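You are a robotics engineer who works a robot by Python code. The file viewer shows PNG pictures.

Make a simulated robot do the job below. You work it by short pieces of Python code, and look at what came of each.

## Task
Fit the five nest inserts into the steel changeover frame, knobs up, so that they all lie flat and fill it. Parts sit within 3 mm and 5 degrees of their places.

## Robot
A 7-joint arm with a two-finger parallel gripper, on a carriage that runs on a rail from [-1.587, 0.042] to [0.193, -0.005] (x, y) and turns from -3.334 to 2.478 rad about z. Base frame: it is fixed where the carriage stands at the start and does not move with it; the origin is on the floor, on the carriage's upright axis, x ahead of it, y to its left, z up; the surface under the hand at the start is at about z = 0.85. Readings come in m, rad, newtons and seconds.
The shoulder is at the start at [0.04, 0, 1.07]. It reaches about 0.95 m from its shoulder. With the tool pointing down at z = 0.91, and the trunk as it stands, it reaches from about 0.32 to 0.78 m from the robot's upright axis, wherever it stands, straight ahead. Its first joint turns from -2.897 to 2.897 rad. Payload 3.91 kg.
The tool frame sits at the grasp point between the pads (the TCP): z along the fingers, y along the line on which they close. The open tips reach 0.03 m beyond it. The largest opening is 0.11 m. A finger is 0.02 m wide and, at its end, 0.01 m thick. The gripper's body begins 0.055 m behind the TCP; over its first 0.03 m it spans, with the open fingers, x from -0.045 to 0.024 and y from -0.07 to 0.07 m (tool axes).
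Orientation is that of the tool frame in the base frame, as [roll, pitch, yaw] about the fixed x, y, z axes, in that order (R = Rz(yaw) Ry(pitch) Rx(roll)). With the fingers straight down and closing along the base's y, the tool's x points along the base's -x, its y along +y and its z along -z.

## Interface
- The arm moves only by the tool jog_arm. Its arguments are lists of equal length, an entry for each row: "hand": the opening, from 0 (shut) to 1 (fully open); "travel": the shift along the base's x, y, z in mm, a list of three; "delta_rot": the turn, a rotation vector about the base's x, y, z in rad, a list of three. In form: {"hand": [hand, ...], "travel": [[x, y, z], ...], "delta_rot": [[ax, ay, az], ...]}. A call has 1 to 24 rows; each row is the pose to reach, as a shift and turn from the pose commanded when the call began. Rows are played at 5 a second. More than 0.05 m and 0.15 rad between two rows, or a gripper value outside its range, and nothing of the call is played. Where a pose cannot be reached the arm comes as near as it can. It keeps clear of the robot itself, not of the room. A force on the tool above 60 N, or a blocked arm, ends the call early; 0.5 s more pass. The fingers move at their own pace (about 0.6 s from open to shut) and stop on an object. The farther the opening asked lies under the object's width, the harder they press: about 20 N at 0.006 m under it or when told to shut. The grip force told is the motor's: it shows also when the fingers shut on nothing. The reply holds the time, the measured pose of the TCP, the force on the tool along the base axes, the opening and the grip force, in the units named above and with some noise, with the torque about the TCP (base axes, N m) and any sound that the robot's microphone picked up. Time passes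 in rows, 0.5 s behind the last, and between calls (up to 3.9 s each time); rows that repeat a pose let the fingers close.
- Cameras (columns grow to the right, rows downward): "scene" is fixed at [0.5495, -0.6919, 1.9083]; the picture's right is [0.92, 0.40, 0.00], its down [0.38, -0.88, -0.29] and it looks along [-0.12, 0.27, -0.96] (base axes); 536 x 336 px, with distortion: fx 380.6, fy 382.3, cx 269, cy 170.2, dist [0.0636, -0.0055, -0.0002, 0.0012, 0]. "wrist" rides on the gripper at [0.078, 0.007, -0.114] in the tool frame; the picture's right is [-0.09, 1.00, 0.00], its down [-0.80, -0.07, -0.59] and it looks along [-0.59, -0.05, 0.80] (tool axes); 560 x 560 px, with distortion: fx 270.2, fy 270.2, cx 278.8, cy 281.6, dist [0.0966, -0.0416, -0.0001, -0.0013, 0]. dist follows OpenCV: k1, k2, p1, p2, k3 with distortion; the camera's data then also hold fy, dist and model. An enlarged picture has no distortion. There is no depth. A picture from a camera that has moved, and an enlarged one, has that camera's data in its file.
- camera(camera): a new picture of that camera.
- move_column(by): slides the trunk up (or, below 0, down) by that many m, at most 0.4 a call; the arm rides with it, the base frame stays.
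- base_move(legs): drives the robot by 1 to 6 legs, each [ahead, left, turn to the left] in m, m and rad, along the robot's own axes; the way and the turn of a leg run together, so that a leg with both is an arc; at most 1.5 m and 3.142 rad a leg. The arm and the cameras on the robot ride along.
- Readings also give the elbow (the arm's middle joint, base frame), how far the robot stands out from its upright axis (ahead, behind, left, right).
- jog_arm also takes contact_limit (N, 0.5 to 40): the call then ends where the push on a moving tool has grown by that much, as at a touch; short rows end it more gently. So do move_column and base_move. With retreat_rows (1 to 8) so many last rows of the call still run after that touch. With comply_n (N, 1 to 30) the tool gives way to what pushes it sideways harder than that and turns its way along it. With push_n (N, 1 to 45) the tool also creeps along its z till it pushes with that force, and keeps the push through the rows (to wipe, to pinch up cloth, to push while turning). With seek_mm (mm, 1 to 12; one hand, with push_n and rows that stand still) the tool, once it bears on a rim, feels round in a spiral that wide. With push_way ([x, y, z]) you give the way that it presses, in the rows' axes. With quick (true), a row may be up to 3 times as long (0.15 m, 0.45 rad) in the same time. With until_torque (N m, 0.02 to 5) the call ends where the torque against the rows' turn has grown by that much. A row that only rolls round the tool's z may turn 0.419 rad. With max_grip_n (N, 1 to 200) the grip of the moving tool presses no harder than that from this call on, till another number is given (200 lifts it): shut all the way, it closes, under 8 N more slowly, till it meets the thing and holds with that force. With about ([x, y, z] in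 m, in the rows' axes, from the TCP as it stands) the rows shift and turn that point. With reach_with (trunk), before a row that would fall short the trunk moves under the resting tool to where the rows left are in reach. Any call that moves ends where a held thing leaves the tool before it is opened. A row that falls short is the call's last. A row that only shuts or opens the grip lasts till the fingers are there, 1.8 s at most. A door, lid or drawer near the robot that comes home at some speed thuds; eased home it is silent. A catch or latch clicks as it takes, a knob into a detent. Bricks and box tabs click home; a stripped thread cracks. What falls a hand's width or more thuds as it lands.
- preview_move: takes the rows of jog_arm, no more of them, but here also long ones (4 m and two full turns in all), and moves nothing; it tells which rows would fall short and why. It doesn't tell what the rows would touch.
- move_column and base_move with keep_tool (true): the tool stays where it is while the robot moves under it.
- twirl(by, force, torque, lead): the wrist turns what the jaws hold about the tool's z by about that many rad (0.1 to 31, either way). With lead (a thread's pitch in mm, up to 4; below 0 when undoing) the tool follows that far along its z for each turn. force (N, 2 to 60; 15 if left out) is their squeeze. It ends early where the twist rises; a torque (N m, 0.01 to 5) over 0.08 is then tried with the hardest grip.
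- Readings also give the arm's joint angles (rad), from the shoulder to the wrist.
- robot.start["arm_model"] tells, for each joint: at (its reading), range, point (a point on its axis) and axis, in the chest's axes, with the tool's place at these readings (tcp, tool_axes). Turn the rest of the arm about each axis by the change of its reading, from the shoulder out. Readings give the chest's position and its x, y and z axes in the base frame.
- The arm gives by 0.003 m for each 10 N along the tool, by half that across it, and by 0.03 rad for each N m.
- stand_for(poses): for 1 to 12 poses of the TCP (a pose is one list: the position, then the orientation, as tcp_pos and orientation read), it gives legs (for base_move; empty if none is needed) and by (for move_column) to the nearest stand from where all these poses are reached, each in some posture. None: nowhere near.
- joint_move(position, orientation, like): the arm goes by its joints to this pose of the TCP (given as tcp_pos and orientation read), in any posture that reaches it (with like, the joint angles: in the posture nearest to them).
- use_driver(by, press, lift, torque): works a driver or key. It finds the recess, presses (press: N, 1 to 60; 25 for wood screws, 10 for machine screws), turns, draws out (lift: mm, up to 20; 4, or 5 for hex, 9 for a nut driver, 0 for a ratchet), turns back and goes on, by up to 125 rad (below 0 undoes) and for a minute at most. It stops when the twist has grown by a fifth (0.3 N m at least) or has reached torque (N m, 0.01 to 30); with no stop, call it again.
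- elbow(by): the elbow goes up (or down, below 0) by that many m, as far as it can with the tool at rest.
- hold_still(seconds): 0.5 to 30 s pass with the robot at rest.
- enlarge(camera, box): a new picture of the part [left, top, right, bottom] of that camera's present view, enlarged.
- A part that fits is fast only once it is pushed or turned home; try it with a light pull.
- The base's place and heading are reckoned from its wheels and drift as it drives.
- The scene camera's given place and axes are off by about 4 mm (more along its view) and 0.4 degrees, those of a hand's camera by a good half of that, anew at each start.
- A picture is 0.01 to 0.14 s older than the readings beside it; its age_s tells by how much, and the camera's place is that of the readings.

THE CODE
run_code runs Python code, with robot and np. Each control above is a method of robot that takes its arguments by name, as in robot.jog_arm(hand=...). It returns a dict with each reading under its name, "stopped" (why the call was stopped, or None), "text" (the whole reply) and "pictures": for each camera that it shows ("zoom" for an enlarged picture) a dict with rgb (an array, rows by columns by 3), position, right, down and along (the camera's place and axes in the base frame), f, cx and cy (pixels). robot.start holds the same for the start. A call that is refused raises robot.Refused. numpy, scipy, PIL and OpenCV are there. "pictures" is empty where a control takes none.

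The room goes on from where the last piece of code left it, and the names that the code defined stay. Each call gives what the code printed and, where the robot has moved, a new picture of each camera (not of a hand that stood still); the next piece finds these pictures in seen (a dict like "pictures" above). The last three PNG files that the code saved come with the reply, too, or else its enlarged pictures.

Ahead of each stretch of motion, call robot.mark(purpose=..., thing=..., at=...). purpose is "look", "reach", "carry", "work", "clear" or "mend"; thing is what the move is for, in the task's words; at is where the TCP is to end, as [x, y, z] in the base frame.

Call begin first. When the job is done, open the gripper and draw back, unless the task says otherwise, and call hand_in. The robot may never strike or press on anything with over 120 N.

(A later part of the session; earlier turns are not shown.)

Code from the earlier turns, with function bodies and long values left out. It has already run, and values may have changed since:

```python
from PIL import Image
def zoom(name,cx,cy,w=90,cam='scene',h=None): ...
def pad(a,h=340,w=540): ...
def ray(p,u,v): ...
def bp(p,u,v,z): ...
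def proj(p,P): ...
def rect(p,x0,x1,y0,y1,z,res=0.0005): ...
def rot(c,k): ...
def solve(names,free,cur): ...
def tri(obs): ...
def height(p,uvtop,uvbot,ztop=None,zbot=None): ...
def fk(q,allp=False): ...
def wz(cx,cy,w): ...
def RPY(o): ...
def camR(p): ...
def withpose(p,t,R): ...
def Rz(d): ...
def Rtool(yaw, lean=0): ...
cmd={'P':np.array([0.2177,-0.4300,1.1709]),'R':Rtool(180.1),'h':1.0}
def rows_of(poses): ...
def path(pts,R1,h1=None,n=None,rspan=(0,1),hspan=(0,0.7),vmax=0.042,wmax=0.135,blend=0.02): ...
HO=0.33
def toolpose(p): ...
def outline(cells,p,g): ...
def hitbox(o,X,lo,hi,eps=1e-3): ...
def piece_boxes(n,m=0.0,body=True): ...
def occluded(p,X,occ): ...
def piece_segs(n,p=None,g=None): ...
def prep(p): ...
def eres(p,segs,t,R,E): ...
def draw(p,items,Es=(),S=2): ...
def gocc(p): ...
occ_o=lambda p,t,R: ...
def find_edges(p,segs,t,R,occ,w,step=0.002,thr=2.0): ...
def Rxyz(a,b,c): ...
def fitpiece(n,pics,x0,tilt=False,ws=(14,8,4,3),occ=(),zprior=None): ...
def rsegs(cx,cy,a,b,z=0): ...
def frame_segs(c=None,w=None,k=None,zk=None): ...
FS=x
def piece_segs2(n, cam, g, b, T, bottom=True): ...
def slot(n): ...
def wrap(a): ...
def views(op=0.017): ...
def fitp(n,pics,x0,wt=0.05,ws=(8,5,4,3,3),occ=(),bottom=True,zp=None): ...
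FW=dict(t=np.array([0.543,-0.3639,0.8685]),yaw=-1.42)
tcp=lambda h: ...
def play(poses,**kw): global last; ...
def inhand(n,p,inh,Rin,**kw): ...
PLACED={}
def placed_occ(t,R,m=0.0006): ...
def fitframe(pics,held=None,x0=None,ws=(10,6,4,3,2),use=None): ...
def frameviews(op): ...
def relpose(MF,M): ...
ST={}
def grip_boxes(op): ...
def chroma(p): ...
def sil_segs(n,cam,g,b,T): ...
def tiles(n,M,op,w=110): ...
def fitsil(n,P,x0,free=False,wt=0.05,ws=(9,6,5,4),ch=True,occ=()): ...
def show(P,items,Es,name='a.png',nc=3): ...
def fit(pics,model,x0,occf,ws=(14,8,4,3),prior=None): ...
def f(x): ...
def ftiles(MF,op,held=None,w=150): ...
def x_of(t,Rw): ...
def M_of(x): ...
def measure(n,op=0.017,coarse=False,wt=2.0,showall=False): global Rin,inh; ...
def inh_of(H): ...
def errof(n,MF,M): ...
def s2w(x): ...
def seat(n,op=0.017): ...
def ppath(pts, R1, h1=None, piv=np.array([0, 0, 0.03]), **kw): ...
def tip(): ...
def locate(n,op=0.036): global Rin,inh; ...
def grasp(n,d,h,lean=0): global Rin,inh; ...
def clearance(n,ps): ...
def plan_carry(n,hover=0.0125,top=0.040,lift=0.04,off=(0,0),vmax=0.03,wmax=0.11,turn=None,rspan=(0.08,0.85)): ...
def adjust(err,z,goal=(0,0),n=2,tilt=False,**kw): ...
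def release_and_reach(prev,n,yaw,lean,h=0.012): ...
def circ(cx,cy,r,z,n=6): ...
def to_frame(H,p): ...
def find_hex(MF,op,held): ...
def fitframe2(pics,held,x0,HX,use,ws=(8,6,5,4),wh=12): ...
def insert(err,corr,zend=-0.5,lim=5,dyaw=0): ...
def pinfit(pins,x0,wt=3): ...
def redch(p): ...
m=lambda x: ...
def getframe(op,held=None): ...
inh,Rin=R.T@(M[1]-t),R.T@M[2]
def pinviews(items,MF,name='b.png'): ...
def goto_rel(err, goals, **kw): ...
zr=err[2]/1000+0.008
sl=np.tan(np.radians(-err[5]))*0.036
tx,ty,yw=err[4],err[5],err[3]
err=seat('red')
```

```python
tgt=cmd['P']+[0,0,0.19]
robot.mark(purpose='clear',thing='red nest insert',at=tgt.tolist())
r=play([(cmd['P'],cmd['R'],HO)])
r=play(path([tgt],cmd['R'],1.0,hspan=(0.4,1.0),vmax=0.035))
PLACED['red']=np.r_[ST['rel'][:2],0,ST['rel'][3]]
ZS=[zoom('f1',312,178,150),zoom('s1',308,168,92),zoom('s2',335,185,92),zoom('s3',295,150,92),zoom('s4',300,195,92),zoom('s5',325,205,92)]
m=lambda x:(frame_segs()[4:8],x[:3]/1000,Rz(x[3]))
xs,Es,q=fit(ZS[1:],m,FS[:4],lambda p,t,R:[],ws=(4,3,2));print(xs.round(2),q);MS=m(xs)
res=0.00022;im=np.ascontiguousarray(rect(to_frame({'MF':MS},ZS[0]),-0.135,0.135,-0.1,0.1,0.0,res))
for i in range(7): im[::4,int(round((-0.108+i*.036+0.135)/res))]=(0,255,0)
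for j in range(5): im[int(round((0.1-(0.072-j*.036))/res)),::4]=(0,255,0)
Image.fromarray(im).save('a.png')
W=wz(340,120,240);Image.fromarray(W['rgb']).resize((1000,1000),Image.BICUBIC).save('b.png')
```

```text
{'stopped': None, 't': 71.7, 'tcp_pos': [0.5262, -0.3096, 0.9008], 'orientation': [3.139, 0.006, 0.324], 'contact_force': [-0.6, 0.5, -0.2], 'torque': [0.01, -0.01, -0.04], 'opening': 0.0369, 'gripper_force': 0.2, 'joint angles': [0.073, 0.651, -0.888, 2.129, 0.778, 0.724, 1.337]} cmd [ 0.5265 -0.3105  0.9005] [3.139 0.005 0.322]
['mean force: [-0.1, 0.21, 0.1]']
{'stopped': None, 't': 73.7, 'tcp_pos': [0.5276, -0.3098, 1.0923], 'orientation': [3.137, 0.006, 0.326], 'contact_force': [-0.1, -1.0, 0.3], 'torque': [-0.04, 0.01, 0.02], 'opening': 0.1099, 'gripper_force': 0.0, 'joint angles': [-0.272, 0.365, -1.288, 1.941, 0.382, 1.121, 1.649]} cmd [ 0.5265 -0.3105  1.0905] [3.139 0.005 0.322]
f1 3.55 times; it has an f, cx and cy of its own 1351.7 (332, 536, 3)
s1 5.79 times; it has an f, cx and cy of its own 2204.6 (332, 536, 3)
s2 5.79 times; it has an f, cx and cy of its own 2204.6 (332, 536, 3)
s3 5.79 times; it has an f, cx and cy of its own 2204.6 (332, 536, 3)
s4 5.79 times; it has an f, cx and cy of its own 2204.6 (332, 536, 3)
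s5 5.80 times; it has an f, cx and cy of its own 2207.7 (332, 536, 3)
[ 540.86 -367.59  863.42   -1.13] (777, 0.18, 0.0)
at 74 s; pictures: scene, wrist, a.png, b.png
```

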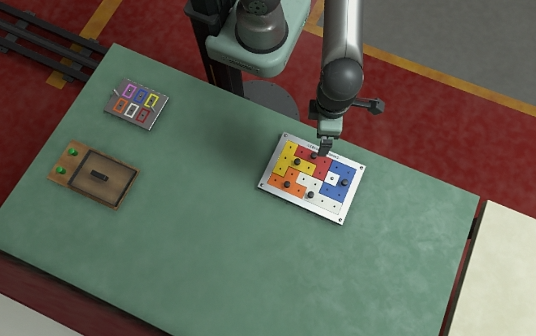

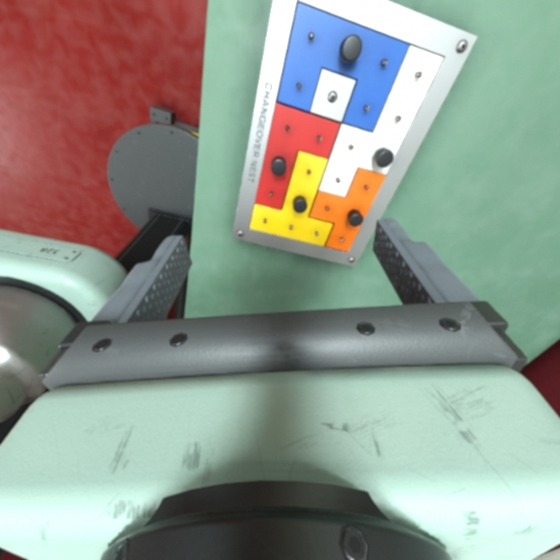

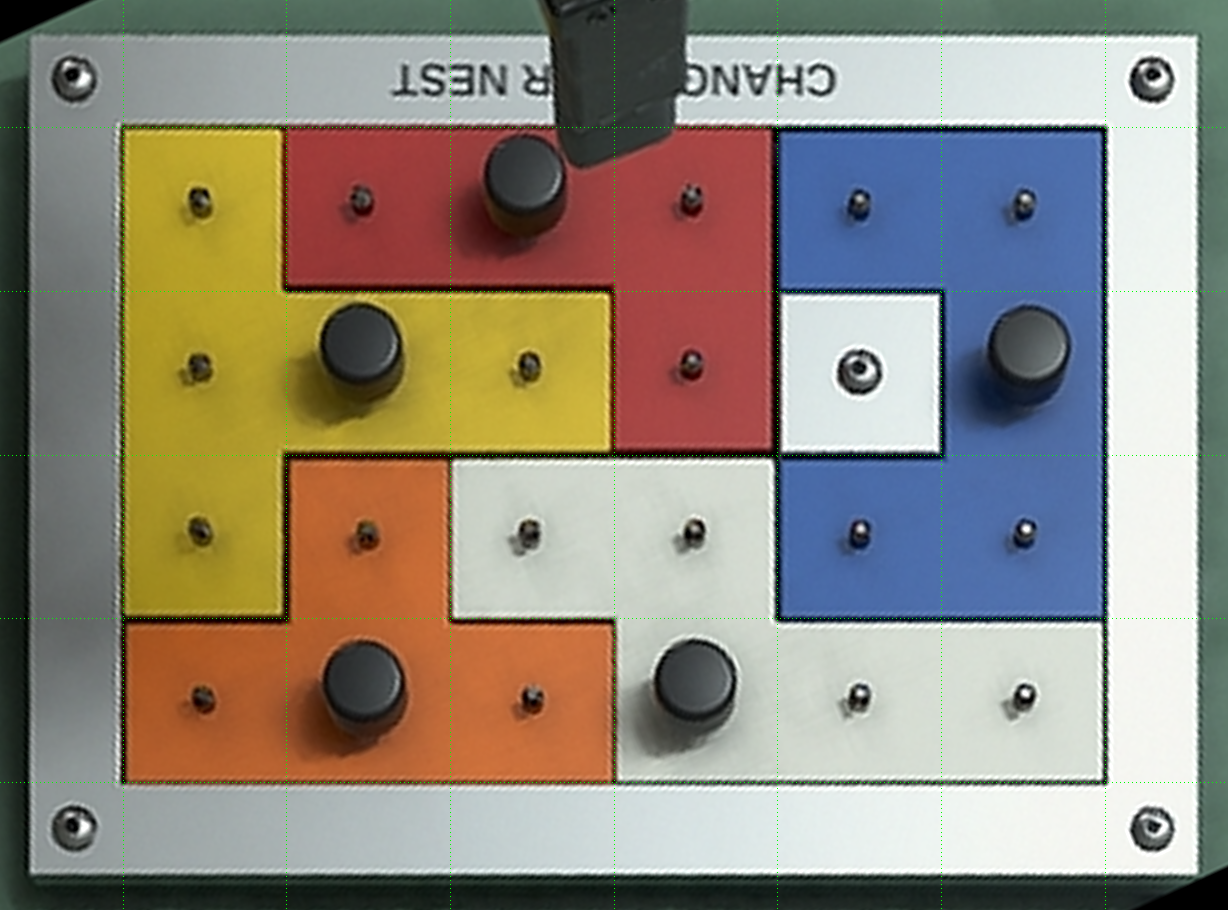

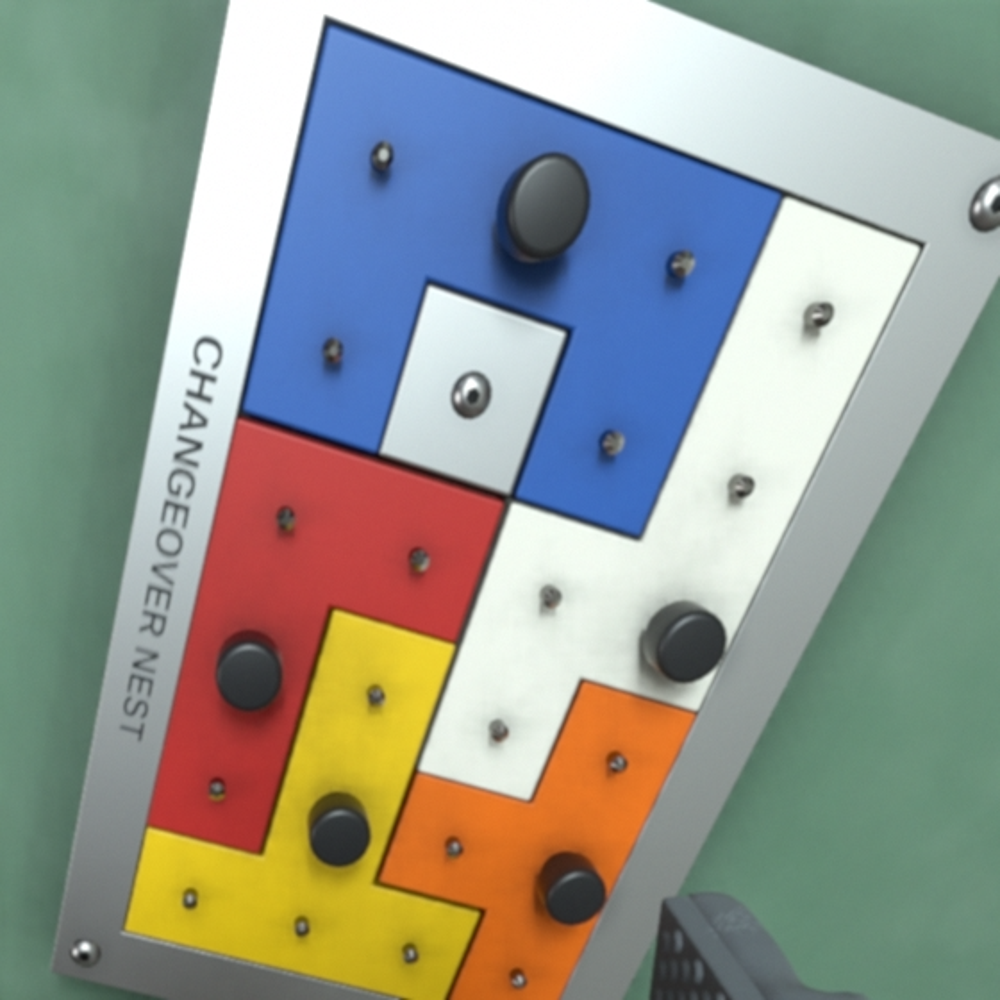

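Request:
hand_in()

```text
Handed in.
```

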